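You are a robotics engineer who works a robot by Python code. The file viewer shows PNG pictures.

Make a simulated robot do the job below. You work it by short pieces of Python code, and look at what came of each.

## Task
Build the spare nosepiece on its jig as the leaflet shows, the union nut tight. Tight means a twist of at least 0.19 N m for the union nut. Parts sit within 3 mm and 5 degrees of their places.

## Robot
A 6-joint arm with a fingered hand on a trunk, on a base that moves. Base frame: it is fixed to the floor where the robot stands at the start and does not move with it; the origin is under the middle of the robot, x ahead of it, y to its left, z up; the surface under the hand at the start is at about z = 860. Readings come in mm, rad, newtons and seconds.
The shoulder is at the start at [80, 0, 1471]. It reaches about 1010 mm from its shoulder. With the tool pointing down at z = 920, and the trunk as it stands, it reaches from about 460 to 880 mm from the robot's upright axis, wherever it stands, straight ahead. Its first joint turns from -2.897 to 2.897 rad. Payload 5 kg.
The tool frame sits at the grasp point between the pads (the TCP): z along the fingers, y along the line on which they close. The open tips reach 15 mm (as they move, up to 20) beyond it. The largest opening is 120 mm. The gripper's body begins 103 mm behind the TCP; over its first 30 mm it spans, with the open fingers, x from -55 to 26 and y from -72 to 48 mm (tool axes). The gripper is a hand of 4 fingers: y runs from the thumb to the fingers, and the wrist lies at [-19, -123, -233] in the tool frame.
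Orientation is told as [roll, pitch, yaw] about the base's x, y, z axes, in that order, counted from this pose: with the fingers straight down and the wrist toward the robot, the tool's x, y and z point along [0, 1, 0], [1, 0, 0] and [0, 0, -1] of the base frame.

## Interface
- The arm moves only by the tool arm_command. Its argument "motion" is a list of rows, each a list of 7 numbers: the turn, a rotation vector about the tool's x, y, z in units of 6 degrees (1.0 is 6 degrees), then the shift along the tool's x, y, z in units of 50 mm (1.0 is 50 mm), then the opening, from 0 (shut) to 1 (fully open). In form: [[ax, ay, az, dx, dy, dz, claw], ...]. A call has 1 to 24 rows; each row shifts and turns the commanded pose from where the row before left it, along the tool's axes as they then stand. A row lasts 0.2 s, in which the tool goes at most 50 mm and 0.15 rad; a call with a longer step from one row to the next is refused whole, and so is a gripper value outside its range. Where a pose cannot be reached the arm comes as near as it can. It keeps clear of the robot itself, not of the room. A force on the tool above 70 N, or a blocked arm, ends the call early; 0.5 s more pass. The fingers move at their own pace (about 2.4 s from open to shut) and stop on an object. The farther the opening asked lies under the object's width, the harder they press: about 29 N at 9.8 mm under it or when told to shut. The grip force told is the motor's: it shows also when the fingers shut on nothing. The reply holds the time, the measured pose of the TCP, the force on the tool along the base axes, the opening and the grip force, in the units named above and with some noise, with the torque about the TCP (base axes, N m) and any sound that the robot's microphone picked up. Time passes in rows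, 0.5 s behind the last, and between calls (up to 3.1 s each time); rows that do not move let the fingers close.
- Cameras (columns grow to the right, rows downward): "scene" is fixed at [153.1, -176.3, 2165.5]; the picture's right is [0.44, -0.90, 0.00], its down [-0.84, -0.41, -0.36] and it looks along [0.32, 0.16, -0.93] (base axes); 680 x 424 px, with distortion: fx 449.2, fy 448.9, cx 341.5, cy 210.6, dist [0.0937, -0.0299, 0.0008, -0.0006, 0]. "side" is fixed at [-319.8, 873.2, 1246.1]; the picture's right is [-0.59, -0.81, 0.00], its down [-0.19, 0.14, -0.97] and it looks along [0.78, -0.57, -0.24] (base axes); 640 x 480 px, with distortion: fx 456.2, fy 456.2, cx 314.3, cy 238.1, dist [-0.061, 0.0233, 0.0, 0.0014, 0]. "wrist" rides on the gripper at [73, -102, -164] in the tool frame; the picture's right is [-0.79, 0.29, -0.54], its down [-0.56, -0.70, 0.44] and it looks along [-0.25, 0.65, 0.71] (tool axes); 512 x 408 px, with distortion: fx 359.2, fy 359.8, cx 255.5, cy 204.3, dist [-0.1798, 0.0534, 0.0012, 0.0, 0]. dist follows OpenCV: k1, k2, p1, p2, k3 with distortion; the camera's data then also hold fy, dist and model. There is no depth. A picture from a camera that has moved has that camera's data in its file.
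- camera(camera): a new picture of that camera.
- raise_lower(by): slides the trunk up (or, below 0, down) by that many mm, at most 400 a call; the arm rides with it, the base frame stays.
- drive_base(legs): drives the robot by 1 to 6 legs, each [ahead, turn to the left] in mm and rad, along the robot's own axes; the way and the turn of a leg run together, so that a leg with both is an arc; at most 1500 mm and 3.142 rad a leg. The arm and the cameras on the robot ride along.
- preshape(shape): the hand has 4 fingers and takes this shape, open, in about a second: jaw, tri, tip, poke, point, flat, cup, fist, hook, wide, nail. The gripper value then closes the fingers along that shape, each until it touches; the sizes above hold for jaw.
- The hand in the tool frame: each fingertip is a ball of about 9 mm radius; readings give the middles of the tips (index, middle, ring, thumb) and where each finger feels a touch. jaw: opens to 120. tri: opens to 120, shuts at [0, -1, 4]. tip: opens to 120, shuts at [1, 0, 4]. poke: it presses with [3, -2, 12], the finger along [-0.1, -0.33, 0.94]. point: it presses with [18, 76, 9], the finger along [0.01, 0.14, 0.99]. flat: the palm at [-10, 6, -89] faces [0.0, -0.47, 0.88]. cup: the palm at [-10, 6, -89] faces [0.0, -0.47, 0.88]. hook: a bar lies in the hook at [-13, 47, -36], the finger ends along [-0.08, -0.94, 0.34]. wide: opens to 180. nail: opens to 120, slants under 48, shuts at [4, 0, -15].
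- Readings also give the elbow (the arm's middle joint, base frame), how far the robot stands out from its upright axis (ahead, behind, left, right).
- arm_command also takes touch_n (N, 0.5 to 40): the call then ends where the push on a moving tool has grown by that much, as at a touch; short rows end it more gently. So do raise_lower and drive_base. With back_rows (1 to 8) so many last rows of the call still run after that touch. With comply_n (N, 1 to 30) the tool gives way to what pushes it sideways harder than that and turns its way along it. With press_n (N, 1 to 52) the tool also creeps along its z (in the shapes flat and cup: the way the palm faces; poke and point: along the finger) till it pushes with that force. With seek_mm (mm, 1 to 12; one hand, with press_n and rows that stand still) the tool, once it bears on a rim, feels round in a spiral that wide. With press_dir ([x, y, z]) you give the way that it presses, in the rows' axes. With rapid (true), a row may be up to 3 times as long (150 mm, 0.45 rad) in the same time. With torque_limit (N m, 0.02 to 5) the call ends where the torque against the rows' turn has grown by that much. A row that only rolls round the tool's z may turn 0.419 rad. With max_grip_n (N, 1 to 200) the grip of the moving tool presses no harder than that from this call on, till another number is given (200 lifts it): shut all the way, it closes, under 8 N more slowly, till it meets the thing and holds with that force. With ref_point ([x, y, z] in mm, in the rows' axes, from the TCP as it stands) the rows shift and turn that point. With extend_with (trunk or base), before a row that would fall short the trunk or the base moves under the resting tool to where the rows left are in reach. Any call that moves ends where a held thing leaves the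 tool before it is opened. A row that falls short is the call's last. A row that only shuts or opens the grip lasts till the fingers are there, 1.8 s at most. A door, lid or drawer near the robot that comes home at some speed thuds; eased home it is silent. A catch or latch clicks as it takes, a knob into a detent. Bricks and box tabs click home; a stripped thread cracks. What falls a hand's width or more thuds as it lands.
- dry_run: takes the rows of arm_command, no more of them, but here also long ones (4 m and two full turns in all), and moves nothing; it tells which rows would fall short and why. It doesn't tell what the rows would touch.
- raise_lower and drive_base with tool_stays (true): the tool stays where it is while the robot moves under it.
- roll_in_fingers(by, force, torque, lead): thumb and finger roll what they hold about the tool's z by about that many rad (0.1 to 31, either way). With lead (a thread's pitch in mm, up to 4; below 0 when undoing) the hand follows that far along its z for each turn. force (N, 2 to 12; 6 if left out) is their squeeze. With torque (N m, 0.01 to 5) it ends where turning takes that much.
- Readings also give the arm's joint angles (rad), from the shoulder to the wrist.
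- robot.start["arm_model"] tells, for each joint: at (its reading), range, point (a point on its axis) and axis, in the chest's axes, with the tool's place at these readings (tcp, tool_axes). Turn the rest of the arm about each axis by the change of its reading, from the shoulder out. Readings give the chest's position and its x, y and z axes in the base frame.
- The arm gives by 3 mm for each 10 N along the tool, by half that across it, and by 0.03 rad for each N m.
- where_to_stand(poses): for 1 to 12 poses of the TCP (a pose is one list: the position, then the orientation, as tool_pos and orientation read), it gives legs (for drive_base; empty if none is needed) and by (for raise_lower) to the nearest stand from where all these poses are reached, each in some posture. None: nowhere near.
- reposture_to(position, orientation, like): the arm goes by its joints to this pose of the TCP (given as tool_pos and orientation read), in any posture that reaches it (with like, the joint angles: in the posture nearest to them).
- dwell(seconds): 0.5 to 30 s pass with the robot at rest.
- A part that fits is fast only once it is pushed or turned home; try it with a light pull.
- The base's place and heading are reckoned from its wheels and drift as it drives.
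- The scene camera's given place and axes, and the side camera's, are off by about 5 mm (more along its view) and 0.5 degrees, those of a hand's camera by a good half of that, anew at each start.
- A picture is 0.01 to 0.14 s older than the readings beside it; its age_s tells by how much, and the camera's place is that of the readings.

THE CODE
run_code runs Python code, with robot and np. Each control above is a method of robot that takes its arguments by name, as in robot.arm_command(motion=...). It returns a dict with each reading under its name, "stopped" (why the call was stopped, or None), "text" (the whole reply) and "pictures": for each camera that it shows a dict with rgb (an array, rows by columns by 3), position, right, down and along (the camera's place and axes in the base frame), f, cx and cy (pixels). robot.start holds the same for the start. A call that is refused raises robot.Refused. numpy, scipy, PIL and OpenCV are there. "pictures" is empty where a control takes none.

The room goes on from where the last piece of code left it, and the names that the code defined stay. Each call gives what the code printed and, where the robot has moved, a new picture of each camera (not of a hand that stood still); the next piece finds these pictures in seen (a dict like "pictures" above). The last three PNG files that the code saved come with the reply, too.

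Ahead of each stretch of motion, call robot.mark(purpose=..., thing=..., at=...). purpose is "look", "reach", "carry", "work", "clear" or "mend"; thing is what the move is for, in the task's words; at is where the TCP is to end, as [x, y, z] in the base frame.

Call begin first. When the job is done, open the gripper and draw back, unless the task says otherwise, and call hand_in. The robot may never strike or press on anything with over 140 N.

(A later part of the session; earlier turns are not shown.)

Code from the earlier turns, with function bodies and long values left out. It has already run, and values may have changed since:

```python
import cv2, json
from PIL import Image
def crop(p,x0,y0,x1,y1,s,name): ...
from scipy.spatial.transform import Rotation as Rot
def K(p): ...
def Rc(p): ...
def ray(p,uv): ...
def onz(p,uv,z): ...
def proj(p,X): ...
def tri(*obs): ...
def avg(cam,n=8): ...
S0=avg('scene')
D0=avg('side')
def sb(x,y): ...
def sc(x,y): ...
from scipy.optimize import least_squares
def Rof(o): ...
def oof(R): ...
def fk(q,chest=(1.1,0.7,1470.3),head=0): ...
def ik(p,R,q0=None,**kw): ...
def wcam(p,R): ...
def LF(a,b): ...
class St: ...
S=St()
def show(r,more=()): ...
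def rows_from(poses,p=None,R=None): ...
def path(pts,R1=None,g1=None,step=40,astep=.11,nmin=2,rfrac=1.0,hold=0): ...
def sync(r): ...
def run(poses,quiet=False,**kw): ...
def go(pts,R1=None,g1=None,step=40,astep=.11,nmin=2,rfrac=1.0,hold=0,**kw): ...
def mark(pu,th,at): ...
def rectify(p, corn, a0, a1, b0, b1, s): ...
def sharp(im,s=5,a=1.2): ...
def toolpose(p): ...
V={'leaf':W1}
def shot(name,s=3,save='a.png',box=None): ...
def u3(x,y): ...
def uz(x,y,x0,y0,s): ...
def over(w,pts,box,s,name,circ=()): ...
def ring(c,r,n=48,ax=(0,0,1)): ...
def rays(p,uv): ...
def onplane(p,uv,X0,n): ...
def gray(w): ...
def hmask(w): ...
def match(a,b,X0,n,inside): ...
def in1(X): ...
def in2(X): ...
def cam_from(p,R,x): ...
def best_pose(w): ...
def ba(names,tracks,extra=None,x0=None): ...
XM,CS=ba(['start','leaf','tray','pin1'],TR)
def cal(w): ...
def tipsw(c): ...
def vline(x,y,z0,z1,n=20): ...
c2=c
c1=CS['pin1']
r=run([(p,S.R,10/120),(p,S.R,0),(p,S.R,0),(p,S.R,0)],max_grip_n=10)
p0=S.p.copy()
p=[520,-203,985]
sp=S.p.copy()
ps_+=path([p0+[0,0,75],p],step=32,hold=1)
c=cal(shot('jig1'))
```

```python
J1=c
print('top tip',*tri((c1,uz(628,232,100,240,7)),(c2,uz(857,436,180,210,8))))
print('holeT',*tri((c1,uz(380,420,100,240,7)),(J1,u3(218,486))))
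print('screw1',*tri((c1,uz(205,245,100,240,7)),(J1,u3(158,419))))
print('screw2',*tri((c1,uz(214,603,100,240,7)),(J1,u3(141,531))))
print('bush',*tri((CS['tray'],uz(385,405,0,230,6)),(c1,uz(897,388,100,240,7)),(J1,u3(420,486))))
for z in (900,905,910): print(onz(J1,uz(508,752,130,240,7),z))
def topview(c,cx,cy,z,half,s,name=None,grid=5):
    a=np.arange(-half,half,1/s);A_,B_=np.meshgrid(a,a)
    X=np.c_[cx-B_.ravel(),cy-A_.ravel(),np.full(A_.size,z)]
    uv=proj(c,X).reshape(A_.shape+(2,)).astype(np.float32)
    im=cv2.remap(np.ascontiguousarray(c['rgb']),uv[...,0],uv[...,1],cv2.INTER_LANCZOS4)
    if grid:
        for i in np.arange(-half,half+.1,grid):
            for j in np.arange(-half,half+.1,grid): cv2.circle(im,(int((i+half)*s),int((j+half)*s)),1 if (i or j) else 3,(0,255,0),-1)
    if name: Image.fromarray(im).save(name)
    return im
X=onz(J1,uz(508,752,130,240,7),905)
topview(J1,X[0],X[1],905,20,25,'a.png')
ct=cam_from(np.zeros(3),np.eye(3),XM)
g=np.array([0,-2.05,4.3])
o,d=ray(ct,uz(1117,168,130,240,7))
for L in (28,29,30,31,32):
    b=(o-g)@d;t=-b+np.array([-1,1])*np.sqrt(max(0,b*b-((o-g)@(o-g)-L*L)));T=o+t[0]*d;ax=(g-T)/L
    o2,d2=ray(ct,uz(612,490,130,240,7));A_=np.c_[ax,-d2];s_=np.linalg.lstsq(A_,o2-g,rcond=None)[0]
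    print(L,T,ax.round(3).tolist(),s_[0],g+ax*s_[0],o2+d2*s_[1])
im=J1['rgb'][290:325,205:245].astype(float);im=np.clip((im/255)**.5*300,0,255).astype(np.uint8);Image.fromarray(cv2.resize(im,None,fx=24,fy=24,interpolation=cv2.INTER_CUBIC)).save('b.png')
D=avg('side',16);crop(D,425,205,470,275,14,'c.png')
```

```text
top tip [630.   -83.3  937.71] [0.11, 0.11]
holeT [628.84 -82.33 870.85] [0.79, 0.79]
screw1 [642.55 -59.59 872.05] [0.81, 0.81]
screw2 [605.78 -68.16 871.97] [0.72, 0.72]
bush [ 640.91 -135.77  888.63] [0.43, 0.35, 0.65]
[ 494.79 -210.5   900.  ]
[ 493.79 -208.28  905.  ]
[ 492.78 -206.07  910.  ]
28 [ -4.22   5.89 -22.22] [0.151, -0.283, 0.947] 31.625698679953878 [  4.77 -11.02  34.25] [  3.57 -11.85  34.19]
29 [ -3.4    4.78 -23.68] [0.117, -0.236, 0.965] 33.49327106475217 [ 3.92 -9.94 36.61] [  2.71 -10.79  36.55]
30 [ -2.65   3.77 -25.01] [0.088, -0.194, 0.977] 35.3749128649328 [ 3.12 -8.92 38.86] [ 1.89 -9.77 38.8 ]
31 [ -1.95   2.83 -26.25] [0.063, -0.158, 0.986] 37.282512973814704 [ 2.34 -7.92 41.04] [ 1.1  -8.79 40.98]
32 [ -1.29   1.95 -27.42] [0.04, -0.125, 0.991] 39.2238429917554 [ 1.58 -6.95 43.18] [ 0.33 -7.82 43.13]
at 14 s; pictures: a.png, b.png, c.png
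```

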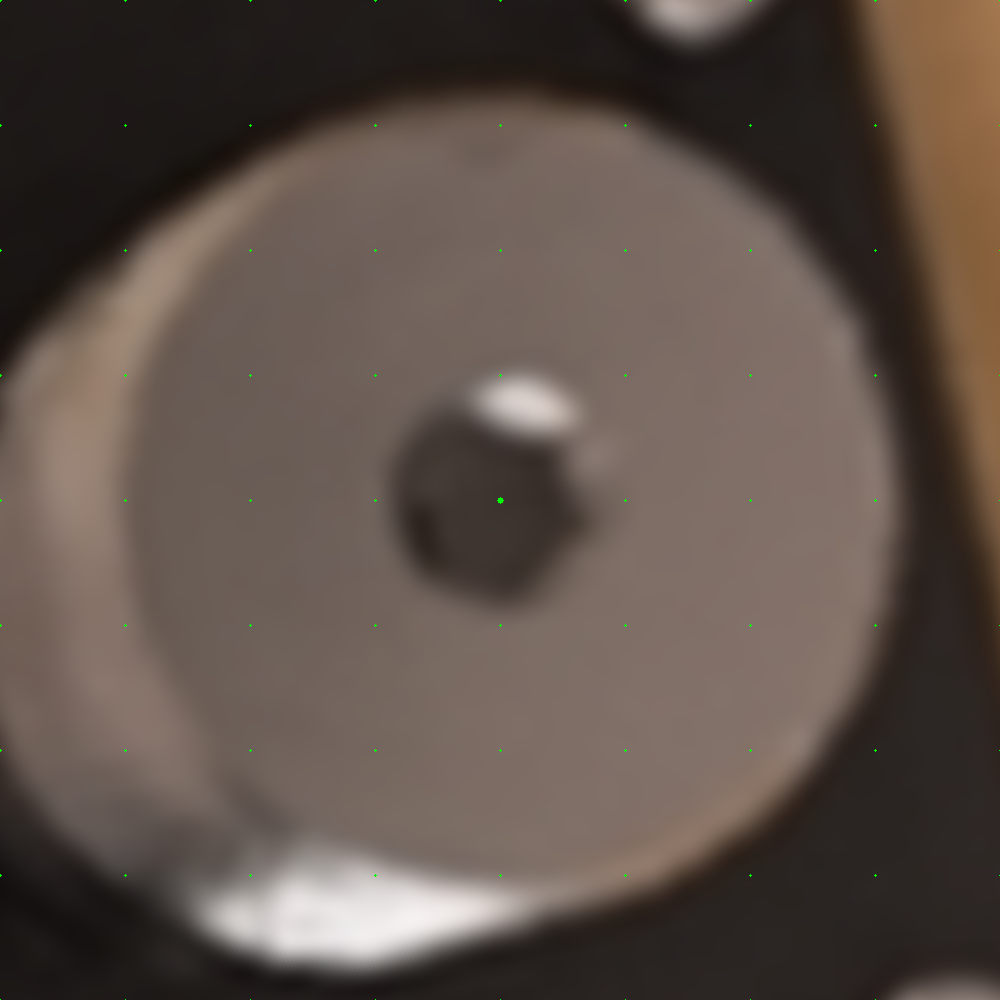

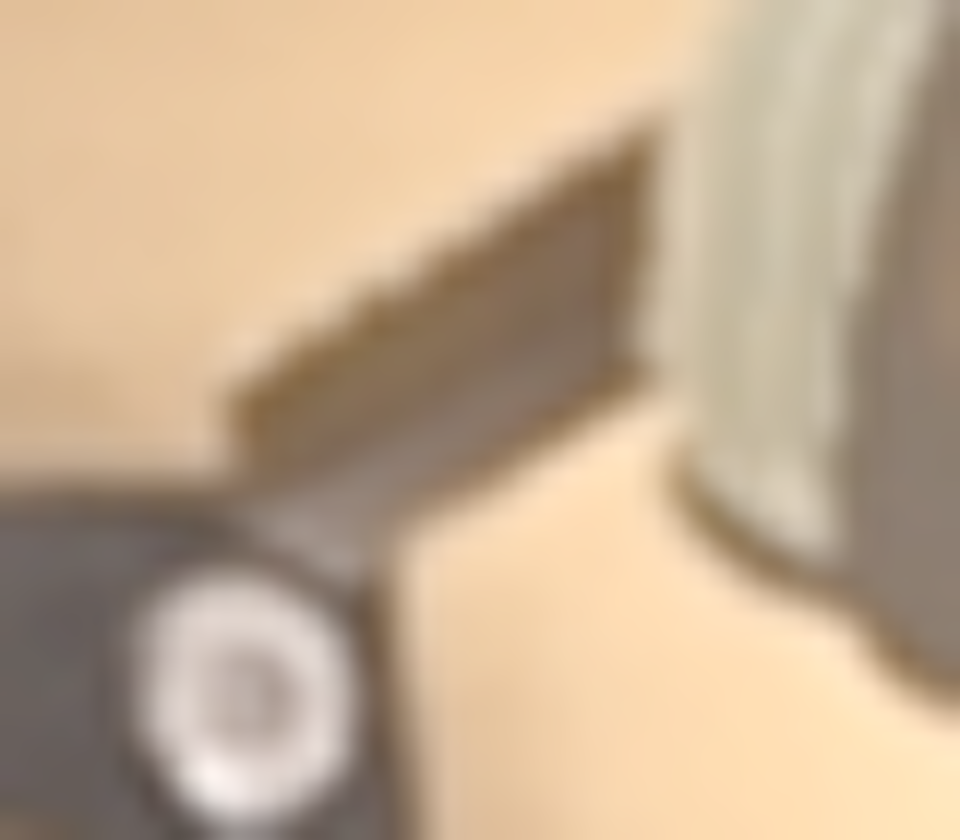

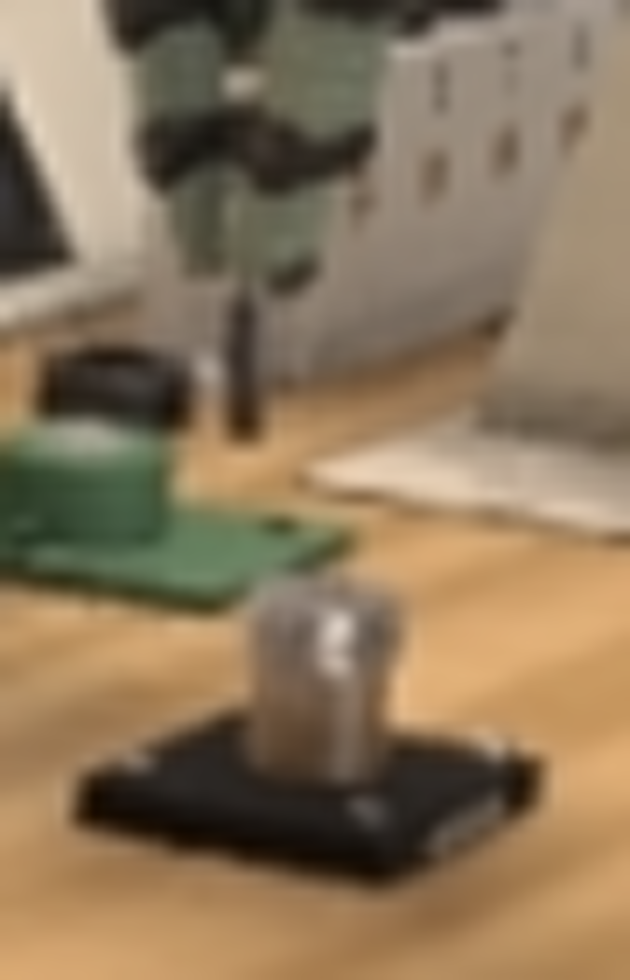

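```python
def fitcam(c,obs):
    def mk(x):
        d=dict(c);d['position']=np.array(c['position'])+x[:3];Mx=Rot.from_rotvec(x[3:]).as_matrix()@Rc(c);d['right'],d['down'],d['along']=Mx;return d
    f=lambda x:np.r_[np.ravel([(proj(mk(x),X)-uv)/.5 for X,uv in obs]),x[:3]/5,x[3:]/.009]
    s=least_squares(f,np.zeros(6),x_scale=[1,1,1,.001,.001,.001]);print(s.x[:3],s.x[3:].round(4).tolist(),(s.fun[:-6]*.5).round(1));return mk(s.x)
known={'pinb':(629,-82.5,872),'pint':(630,-83.3,937.7),'bush':(641,-136,888.6),'ring':(658.4,-172.4,882.3),'scr':(692,-272,872.5),'scr1':(642.8,-59.8,872),'gh':(706.5,-308.5,867),'gh2':(644.7,-388,867),'BL':(793.9,-224.2,865.8)}
SC=fitcam(S0,[(known['pinb'],sb(161,158)),(known['bush'],sb(270,171)),(known['ring'],sb(350,177)),(known['scr'],sb(557,207)),(known['scr1'],sb(131,117)),(known['gh'],sb(634,216)),(known['gh2'],sb(741,389)),(known['BL'],sb(540,5))])
DC=fitcam(D0,[(known['pinb'],sc(329,637)),(known['pint'],sc(334,509)),(known['bush'],sc(387,587)),(known['ring'],sc(414,581))])
print('jig',*tri((SC,sb(289,482)),(DC,uz(326,592,425,205,14)),(J1,uz(509,755,130,240,7))))
print('jig',*tri((DC,uz(326,592,425,205,14)),(J1,uz(509,755,130,240,7))))
print('jig',*tri((SC,sb(289,482)),(J1,uz(509,755,130,240,7))))
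Xb,e=tri((DC,uz(243,438,425,205,14)),(J1,uz(612,490,130,240,7)));print('pin bottom',Xb,e,J1['tR'].T@(Xb-J1['tp']))
for a,b in [((226,432),(90,567)),((352,462),(597,553)),((205,537),(118,1073)),((334,567),(648,1003))]:
    print('screw',*tri((SC,sb(*a)),(J1,uz(*b,130,240,7))),onz(J1,uz(*b,130,240,7),875))
print('sleeve',*tri((SC,uz(710,290,0,60,5)),(DC,uz(410,241,0,250,4))))
print('nut',*tri((SC,sb(977,246)),(DC,sc(620,486)),(CS['leaf'],u3(806,828))))
```

```text
[ 1.85 -3.18 -2.87] [0.0051, -0.0109, -0.0041] [ 0.1  0.   0.3 -0.1  0.1 -0.3 -0.1 -0.   0.2  0.  -0.3 -0.   0.   0.1 -0.2  0.3]
[ 0.09 -0.47  0.6 ] [-0.0054, 0.0, 0.0025] [ 0.   0.1  0.   0.2  0.2 -0.3 -0.3 -0.2]
jig [ 492.59 -205.78  910.52] [0.08, 0.34, 0.27]
jig [ 492.63 -205.77  910.53] [0.31, 0.31]
jig [ 492.34 -205.78  910.99] [0.04, 0.04]
pin bottom [ 512.14 -199.88  940.78] [0.32, 0.32] [-0.25 -6.6  45.46]
screw [ 510.55 -169.15  877.53] [0.2, 0.2] [ 510.95 -169.75  875.  ]
screw [ 524.67 -230.16  875.54] [0.18, 0.18] [ 525.02 -230.43  875.  ]
screw [ 459.53 -180.97  876.88] [0.45, 0.45] [ 460.02 -181.78  875.  ]
screw [ 473.93 -242.24  874.56] [0.39, 0.39] [ 474.26 -242.17  875.  ]
sleeve [594.77 723.19 901.61] [0.46, 0.46]
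nut [ 762.49 -466.03  876.61] [0.67, 0.47, 0.81]
at 14 s; pictures: none, as the robot has not moved
```

```python
JIG=np.array([492.5,-205.8,910.5])
pb=np.array([-.1,-6.9,44.7]);ax=np.array([-.007,-.12,.993]);ax/=np.linalg.norm(ax)
def align(a,b):
    v=np.cross(a,b);s=np.linalg.norm(v);return Rot.from_rotvec(v/s*np.arctan2(s,np.dot(a,b))).as_matrix() if s>1e-9 else np.eye(3)
Rp=Rof([0,0,-.27])@align(ax,[0,0,1.])
bias=np.array([-.9,0,1.3])
p=JIG+[0,0,5]-Rp@pb-bias;mark('carry','bit',p)
go([p],Rp,step=12,hold=1)
c=cal(shot('jig2',save=None));print(c['tp'],oof(c['tR']).round(4).tolist())
B_=c['tp']+c['tR']@pb;print('bottom',B_)
over(c,[B_,JIG],(160,250,300,370),9,'a.png',[ring(JIG,16),vline(JIG[0],JIG[1],JIG[2],JIG[2]+75,16)])
D=avg('side',16);DC['rgb']=D['rgb'];over(DC,[B_,JIG],(425,205,470,275),14,'b.png',[vline(JIG[0],JIG[1],JIG[2],JIG[2]+75,16)])
```

```text
stopped=None; t=14.9; tool_pos=[493.6, -205.9, 959.9]; orientation=[0.003, -0.119, -0.275]; contact_force=[-0.8, -0.6, -0.1]; moment=[0.0, -0.01, -0.01]; finger_gap=0.0; grasp_force=9.5; fingertips=[[3.3, 6.3, 5.6], [-10.9, -3.0, -68.8], [-32.5, -5.2, -77.6], [-0.3, -10.2, 3.4]]
   | touch: [[0.9, 0.0, 4.9], -, -, [0.1, -3.3, 4.3]]
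   | joints allow a turn about the tool's z of: [1.745, -1.396]
   cmd [ 494.78 -206.4   959.4 ] [0.007, -0.12, -0.27]
[ 494.08 -206.6   959.96] [0.0011, -0.1206, -0.2731]
bottom [ 492.65 -206.25  914.76]
at 15 s; pictures: scene, wrist, side, a.png, b.png
```

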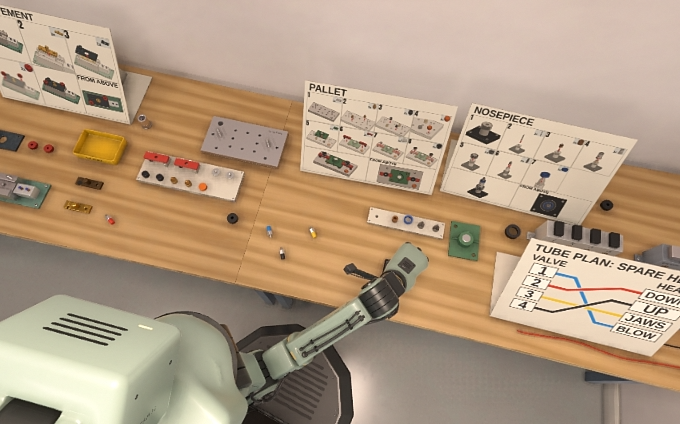

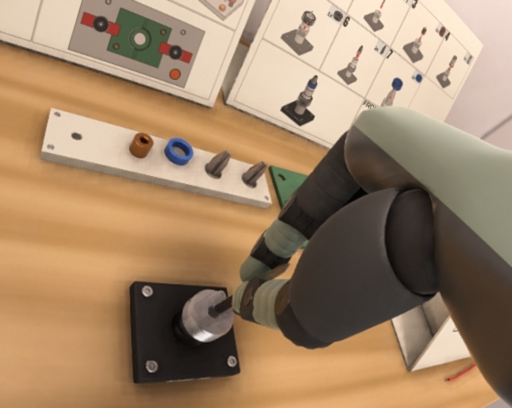

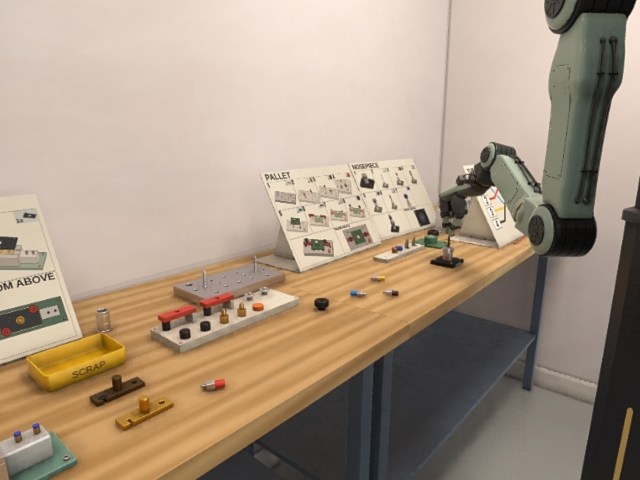

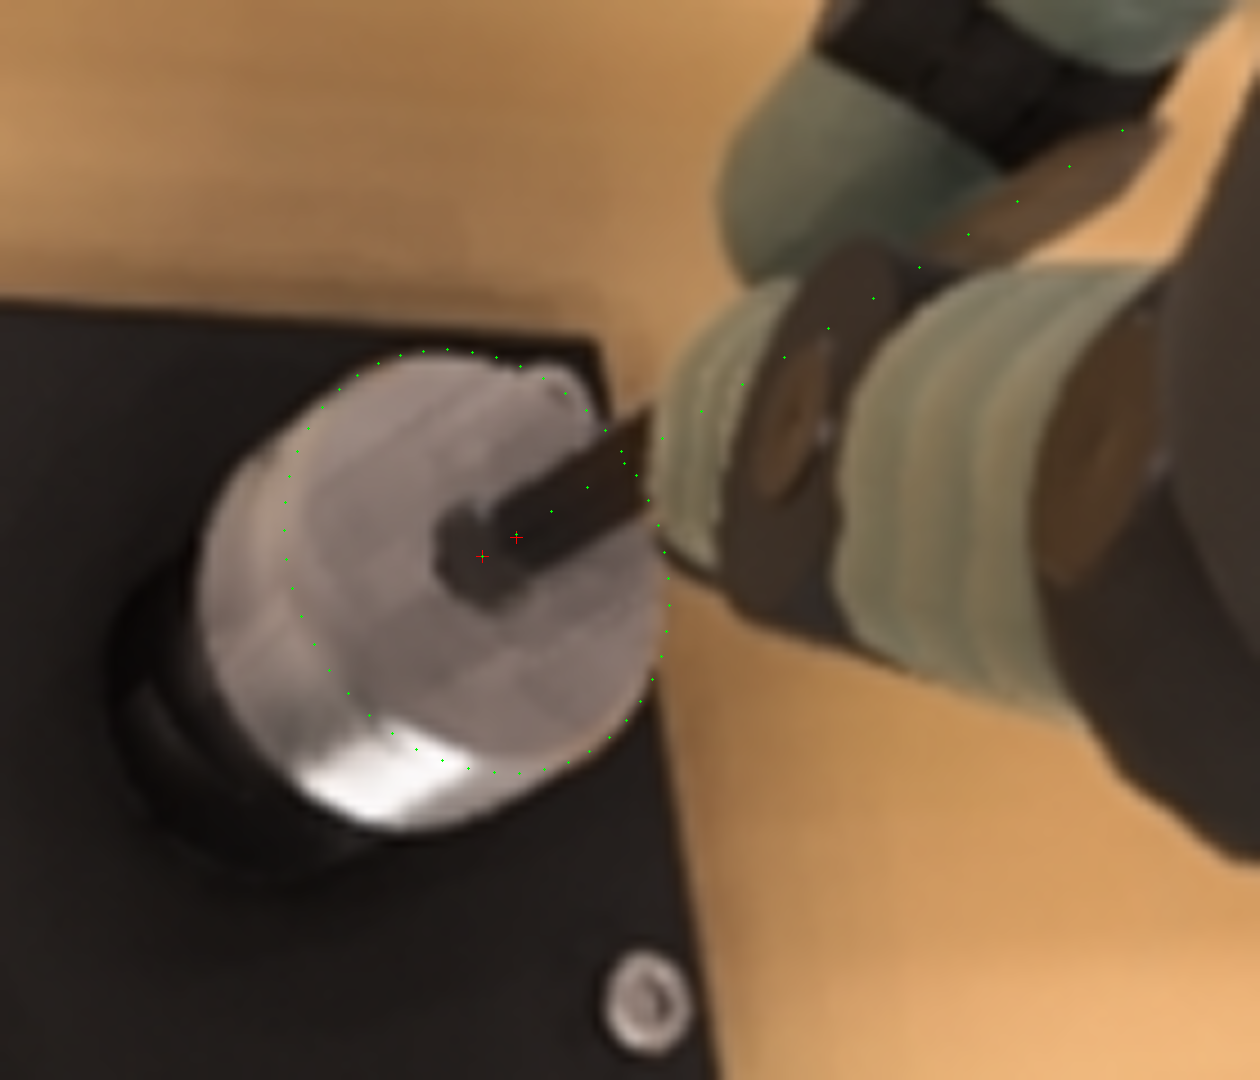

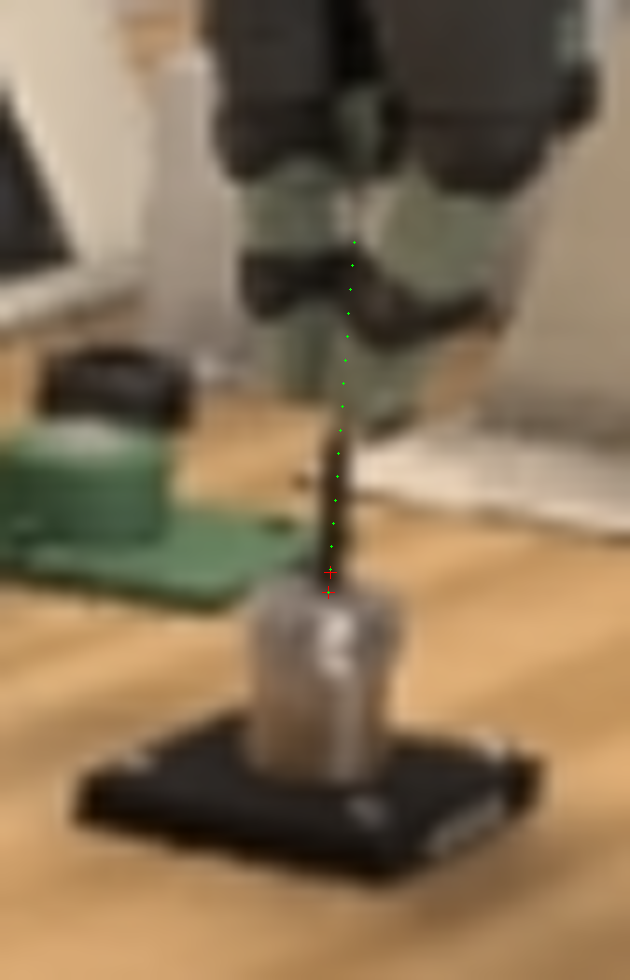

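```python
def down(dist,stepmm=2.,dxy=(0,0),R1=None,g=None,**kw):
    n=int(np.ceil(abs(dist)/stepmm));p0=S.p.copy();R1=S.R if R1 is None else R1;w=Rot.from_matrix(S.R.T@R1).as_rotvec()
    return run([(p0+np.array([dxy[0]*min(1,(i+1)/2),dxy[1]*min(1,(i+1)/2),-dist*(i+1)/n]),S.R@Rot.from_rotvec(w*(i+1)/n).as_matrix(),S.g if g is None else g) for i in range(n)],**kw)
mark('carry','bit',S.p-[0,0,22])
r=down(26,1.5,dxy=(0,.3),touch_n=3)
c=cal(shot('jig3',save=None));print(c['tp'],oof(c['tR']).round(4).tolist())
B_=c['tp']+c['tR']@pb;print('bottom',B_)
over(c,[B_,JIG],(160,250,300,370),9,'a.png',[ring(JIG,16),vline(JIG[0],JIG[1],JIG[2],JIG[2]+75,16)])
```

```text
stopped=stopped in row 5: the force on the tool changed by as much as was asked; the commanded pose now lies on the row's line, as far along as the tool got; t=16.4; tool_pos=[494.6, -207.0, 958.2]; orientation=[0.003, -0.119, -0.275]; contact_force=[-0.1, 1.4, 1.1]; moment=[0.03, 0.04, -0.02]; finger_gap=0.0; grasp_force=9.7; fingertips=[[3.3, 6.3, 5.6], [-10.9, -3.0, -68.8], [-32.5, -5.2, -77.6], [-0.3, -10.2, 3.4]]
   | touch: [[1.3, -0.5, 5.0], -, -, [0.0, -3.8, 3.8]]
   | joints allow a turn about the tool's z of: [1.745, -1.396]
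   | stopped in row 5: the force on the tool changed by as much as was asked; the commanded pose now lies on the row's line, as far along as the tool got
   cmd [ 494.6 -207.   958.2] [0.003, -0.119, -0.275]
[ 493.77 -208.08  959.01] [0.0023, -0.1217, -0.2733]
bottom [ 492.4  -207.69  913.8 ]
at 16 s; pictures: scene, wrist, side, a.png
```

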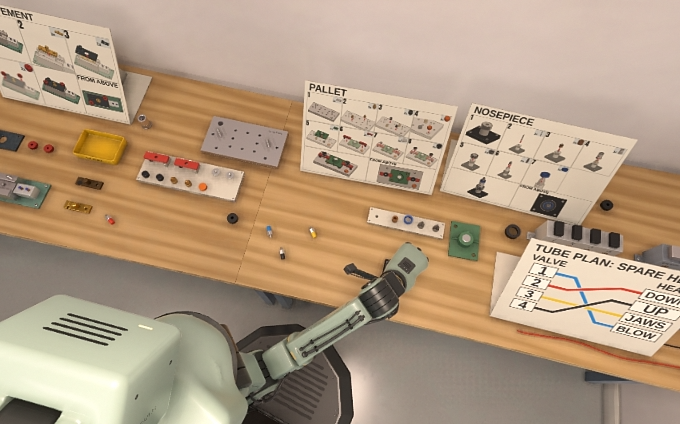

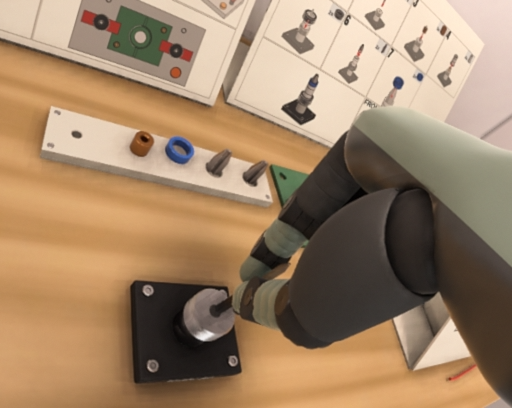

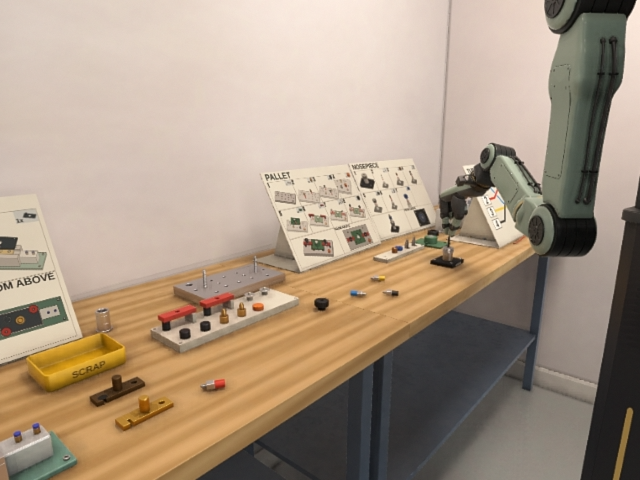

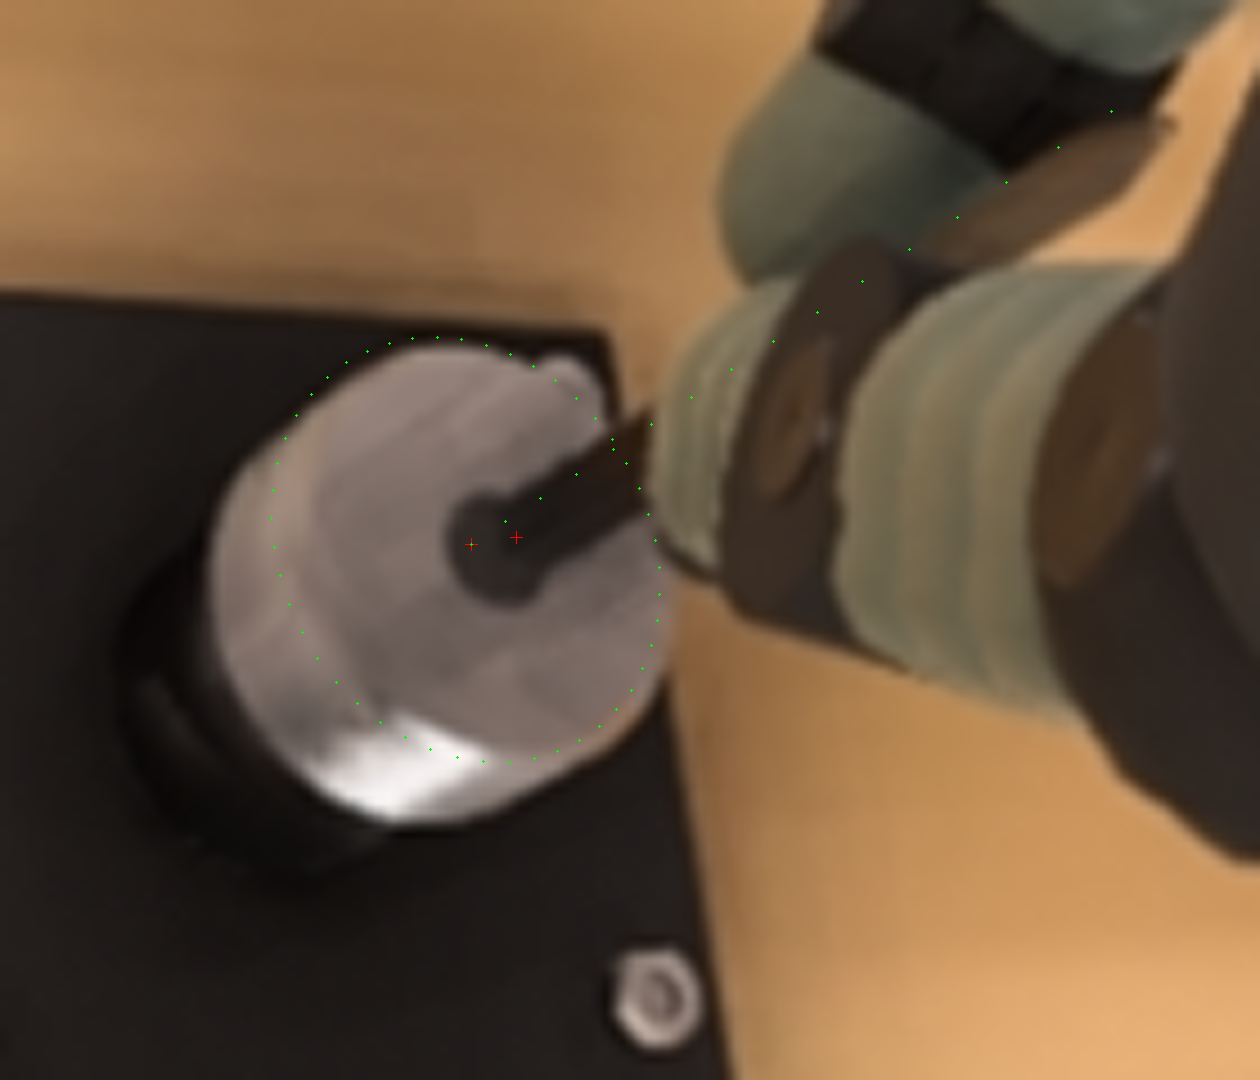

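```python
J3=c
def shifted(c,obs):
    # shift camera (small) so that known points fit
    def mk(x):
        d=dict(c);d['position']=np.array(c['position'])+x;d['tp']=c['tp']+x;return d
    s=least_squares(lambda x:np.r_[np.ravel([(proj(mk(x),X)-uv)/.3 for X,uv in obs]),x/.8],np.zeros(3));print('shift',s.x,(s.fun[:-3]*.3).round(1));return mk(s.x)
c=shifted(J3,[(JIG,uz(496,551,160,250,9))])
print(c['tp'])
im=J3['rgb'][290:325,200:245].astype(float);im=np.clip((im/255)**.6*380,0,255).astype(np.uint8);Image.fromarray(cv2.resize(im,None,fx=24,fy=24,interpolation=cv2.INTER_CUBIC)).save('a.png')
im=V['jig2']['rgb'][290:325,200:245].astype(float);im=np.clip((im/255)**.6*380,0,255).astype(np.uint8);Image.fromarray(cv2.resize(im,None,fx=24,fy=24,interpolation=cv2.INTER_CUBIC)).save('b.png')
for uv in [(522,538),(526,535)]:
  for z in (910.5,909.5):
    X=onz(c,uz(*uv,160,250,9),z);print(X-JIG,c['tR'].T@(X-c['tp']))
```

```text
shift [ 0.35  1.59 -0.67] [-0.2 -0. ]
[ 494.12 -206.5   958.34]
[ 1.53 -2.18  0.  ] [-1.57 -5.5  47.52]
[ 2.01 -2.72 -1.  ] [-1.96 -5.01 48.59]
[ 1.84 -2.5   0.  ] [-1.79 -5.11 47.57]
[ 2.33 -3.04 -1.  ] [-2.18 -4.63 48.64]
at 16 s; pictures: a.png, b.png
```

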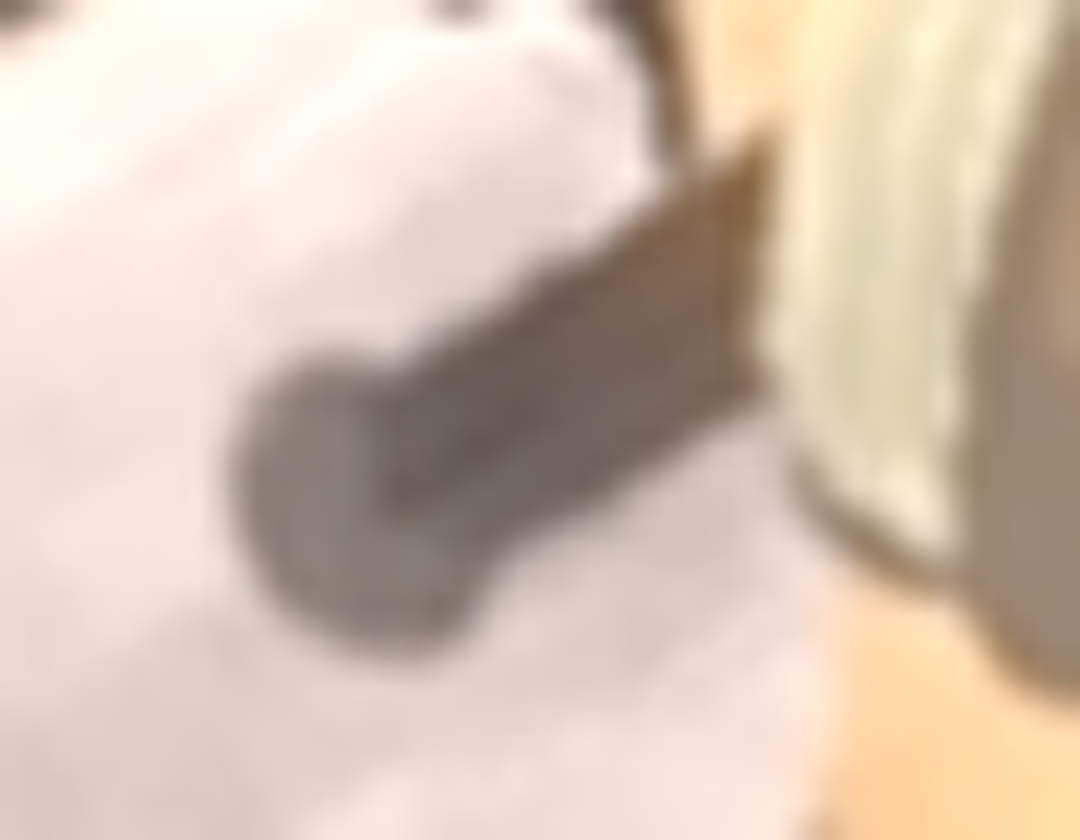

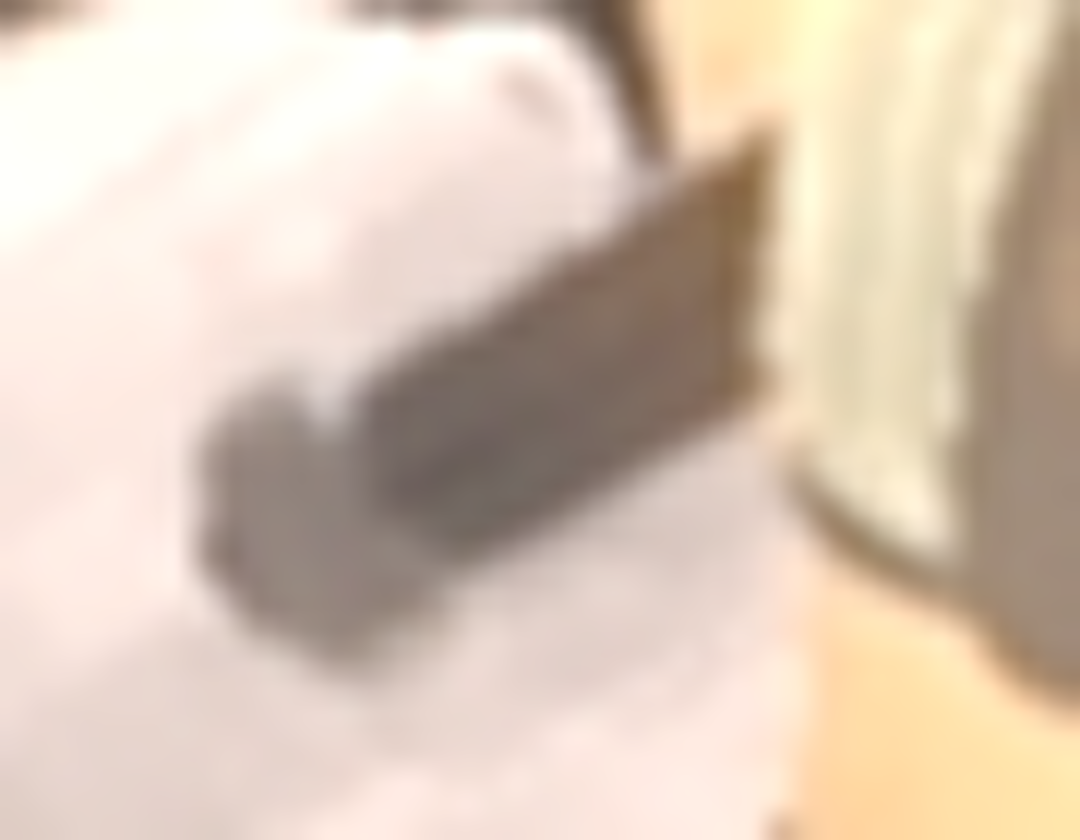

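```python
c=shifted(J3,[(JIG,uz(368,503,200,290,24))])
X=onz(c,uz(478,460,200,290,24),910.9);pb=c['tR'].T@(X-c['tp']);print(X-JIG,pb)
g=np.array([.4,-2.05,4.3]);o,d=ray(ct,uz(1175,125,160,250,9))
ax=(pb-g)/np.linalg.norm(pb-g);s_=np.linalg.lstsq(np.c_[ax,-d],o-g,rcond=None)[0];top=o+d*s_[1];print('top',top,g+ax*s_[0])
ax=(pb-top)/np.linalg.norm(pb-top);print(ax,np.linalg.norm(pb-top))
Rp=Rof([0,0,-.27])@align(ax,[0,0,1.])
# relative correction from the present pose
S.p=np.array([494.8,-206.1,957.9]);S.R=Rof([0.007,-0.12,-0.27])
dB=(JIG-X)*[1,1,0]
p=S.p+S.R@pb+dB+[0,0,1.5]-Rp@pb;print(p,oof(Rp))
mark('carry','bit',p-[0,0,20])
go([p],Rp,nmin=2,hold=1)
c=cal(shot('jig4',save=None));print(c['tp'],oof(c['tR']).round(4).tolist())
B_=c['tp']+c['tR']@pb;print('bottom',B_)
over(c,[B_,JIG],(160,250,300,370),9,'a.png',[ring(JIG,16),vline(JIG[0],JIG[1],JIG[2],JIG[2]+75,16)])
im=c['rgb'][290:325,200:245].astype(float);im=np.clip((im/255)**.6*380,0,255).astype(np.uint8);Image.fromarray(cv2.resize(im,None,fx=24,fy=24,interpolation=cv2.INTER_CUBIC)).save('b.png')
```

```text
shift [ 0.18  1.64 -0.78] [-0.2 -0. ]
[ 1.91 -3.22  0.4 ] [-2.47 -4.61 47.11]
top [  0.79  -1.13 -32.01] [  2.82   0.11 -31.8 ]
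[-0.04 -0.04  1.  ] 79.27057973105653
[ 495.93 -205.39  959.39] [ 0.04 -0.04 -0.27]
stopped=None; t=17.3; tool_pos=[495.2, -206.8, 960.3]; orientation=[0.038, -0.047, -0.268]; contact_force=[-0.2, 0.1, -0.4]; moment=[0.01, 0.01, 0.01]; finger_gap=0.0; grasp_force=10.1; fingertips=[[3.3, 6.3, 5.6], [-10.9, -3.0, -68.8], [-32.5, -5.2, -77.6], [-0.3, -10.2, 3.4]]
   | touch: [[1.0, 0.1, 4.7], -, -, [-0.3, -3.7, 4.0]]
   | joints allow a turn about the tool's z of: [1.571, -1.396]
   cmd [ 495.93 -205.39  959.39] [0.041, -0.044, -0.271]
[ 493.9  -206.41  960.16] [0.0359, -0.0483, -0.2692]
bottom [ 491.45 -206.55  912.83]
at 17 s; pictures: scene, wrist, side, a.png, b.png
```

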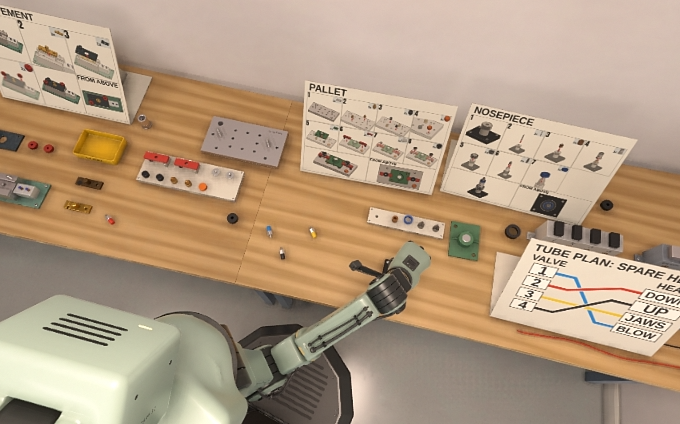

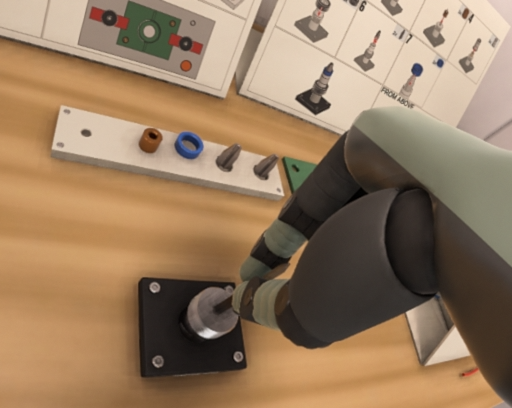

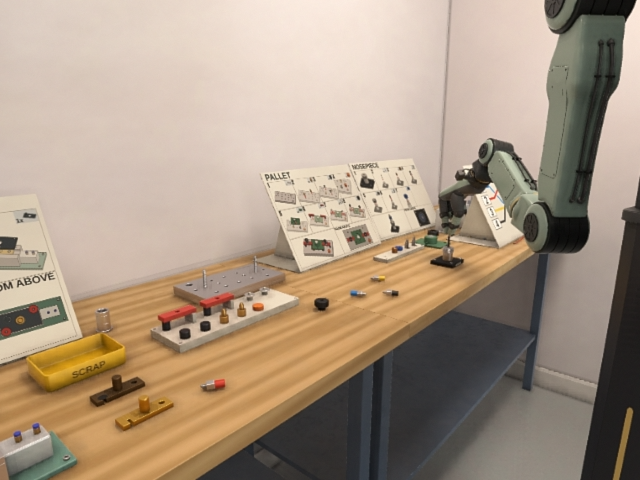

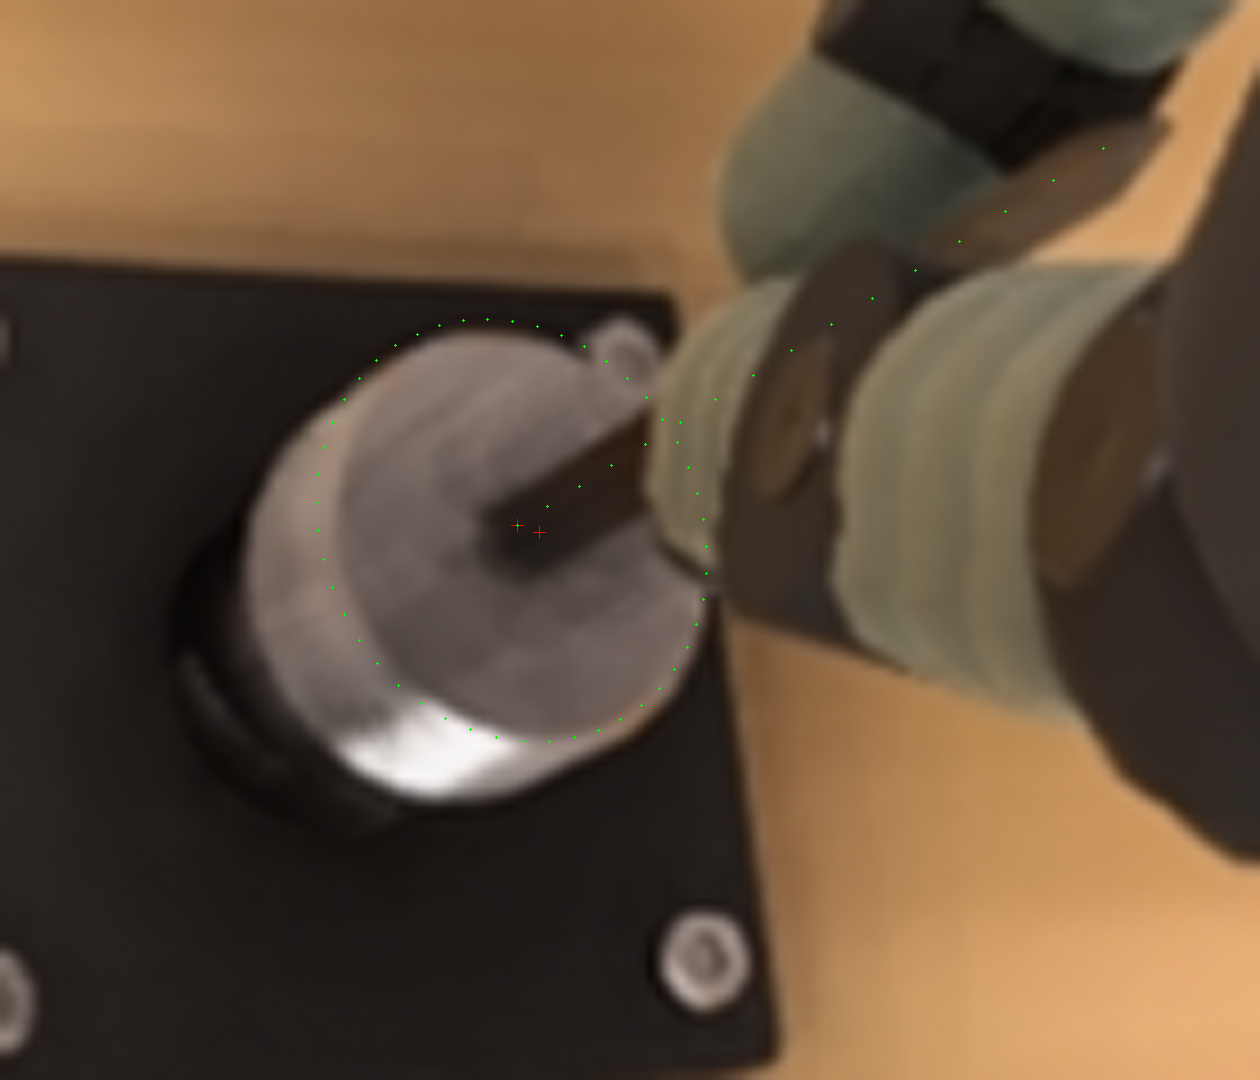

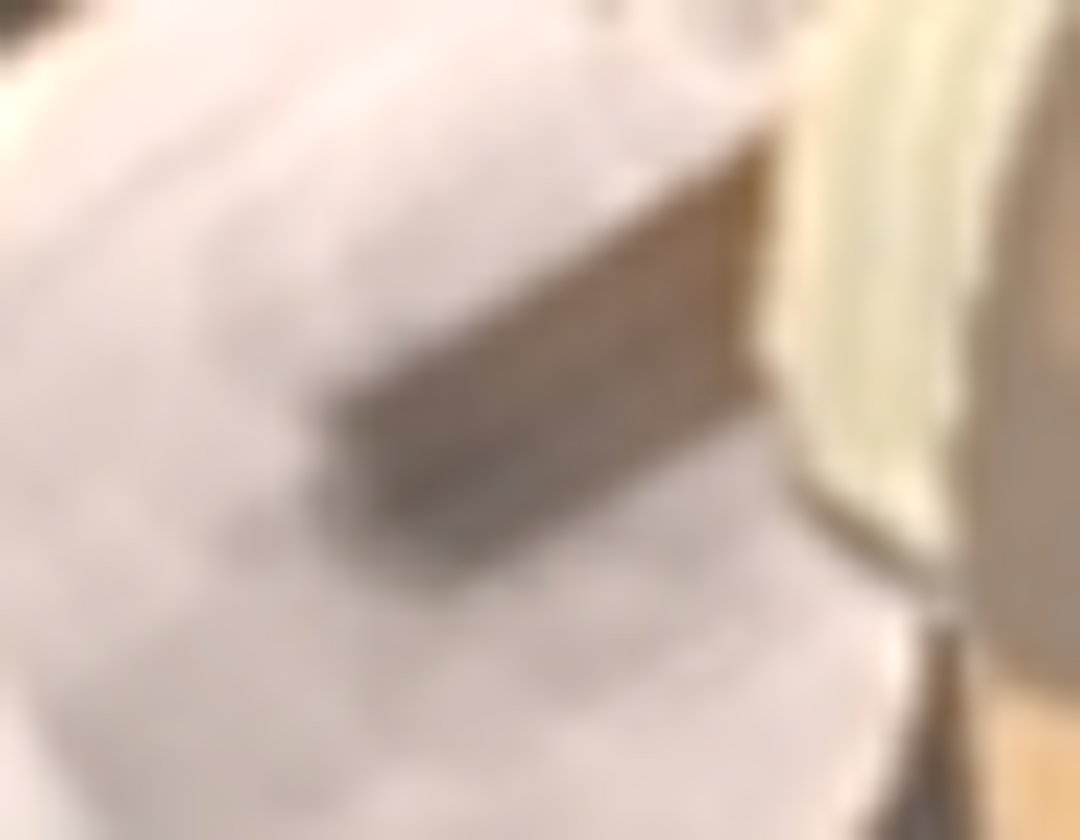

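```python
mark('carry','bit',S.p-[0,0,22])
r=down(26,1.5,dxy=(.7,0),touch_n=3)
c=cal(shot('jig5',save=None));print(c['tp'],oof(c['tR']).round(4).tolist())
B_=c['tp']+c['tR']@pb;print('bottom',B_)
over(c,[B_,JIG],(160,250,300,370),9,'a.png',[ring(JIG,16),vline(JIG[0],JIG[1],JIG[2],JIG[2]+75,16)])
```

```text
stopped=stopped in row 13: the force on the tool changed by as much as was asked; the commanded pose now lies on the row's line, as far along as the tool got; t=20.3; tool_pos=[495.6, -205.2, 945.1]; orientation=[0.038, -0.047, -0.268]; contact_force=[-0.3, 0.0, 0.9]; moment=[0.01, 0.02, -0.01]; finger_gap=0.0; grasp_force=10.1; fingertips=[[3.3, 6.3, 5.6], [-10.9, -3.0, -68.8], [-32.5, -5.2, -77.6], [-0.3, -10.2, 3.4]]
   | touch: [[-0.1, 0.1, 4.5], -, -, [0.5, -3.9, 3.6]]
   | joints allow a turn about the tool's z of: [1.745, -1.396]
   | stopped in row 13: the force on the tool changed by as much as was asked; the commanded pose now lies on the row's line, as far along as the tool got
   cmd [ 495.6 -205.2  945.1] [0.038, -0.047, -0.268]
[ 496.16 -205.11  945.08] [0.0369, -0.0482, -0.2688]
bottom [ 493.72 -205.2   897.74]
at 20 s; pictures: scene, wrist, side, a.png
```

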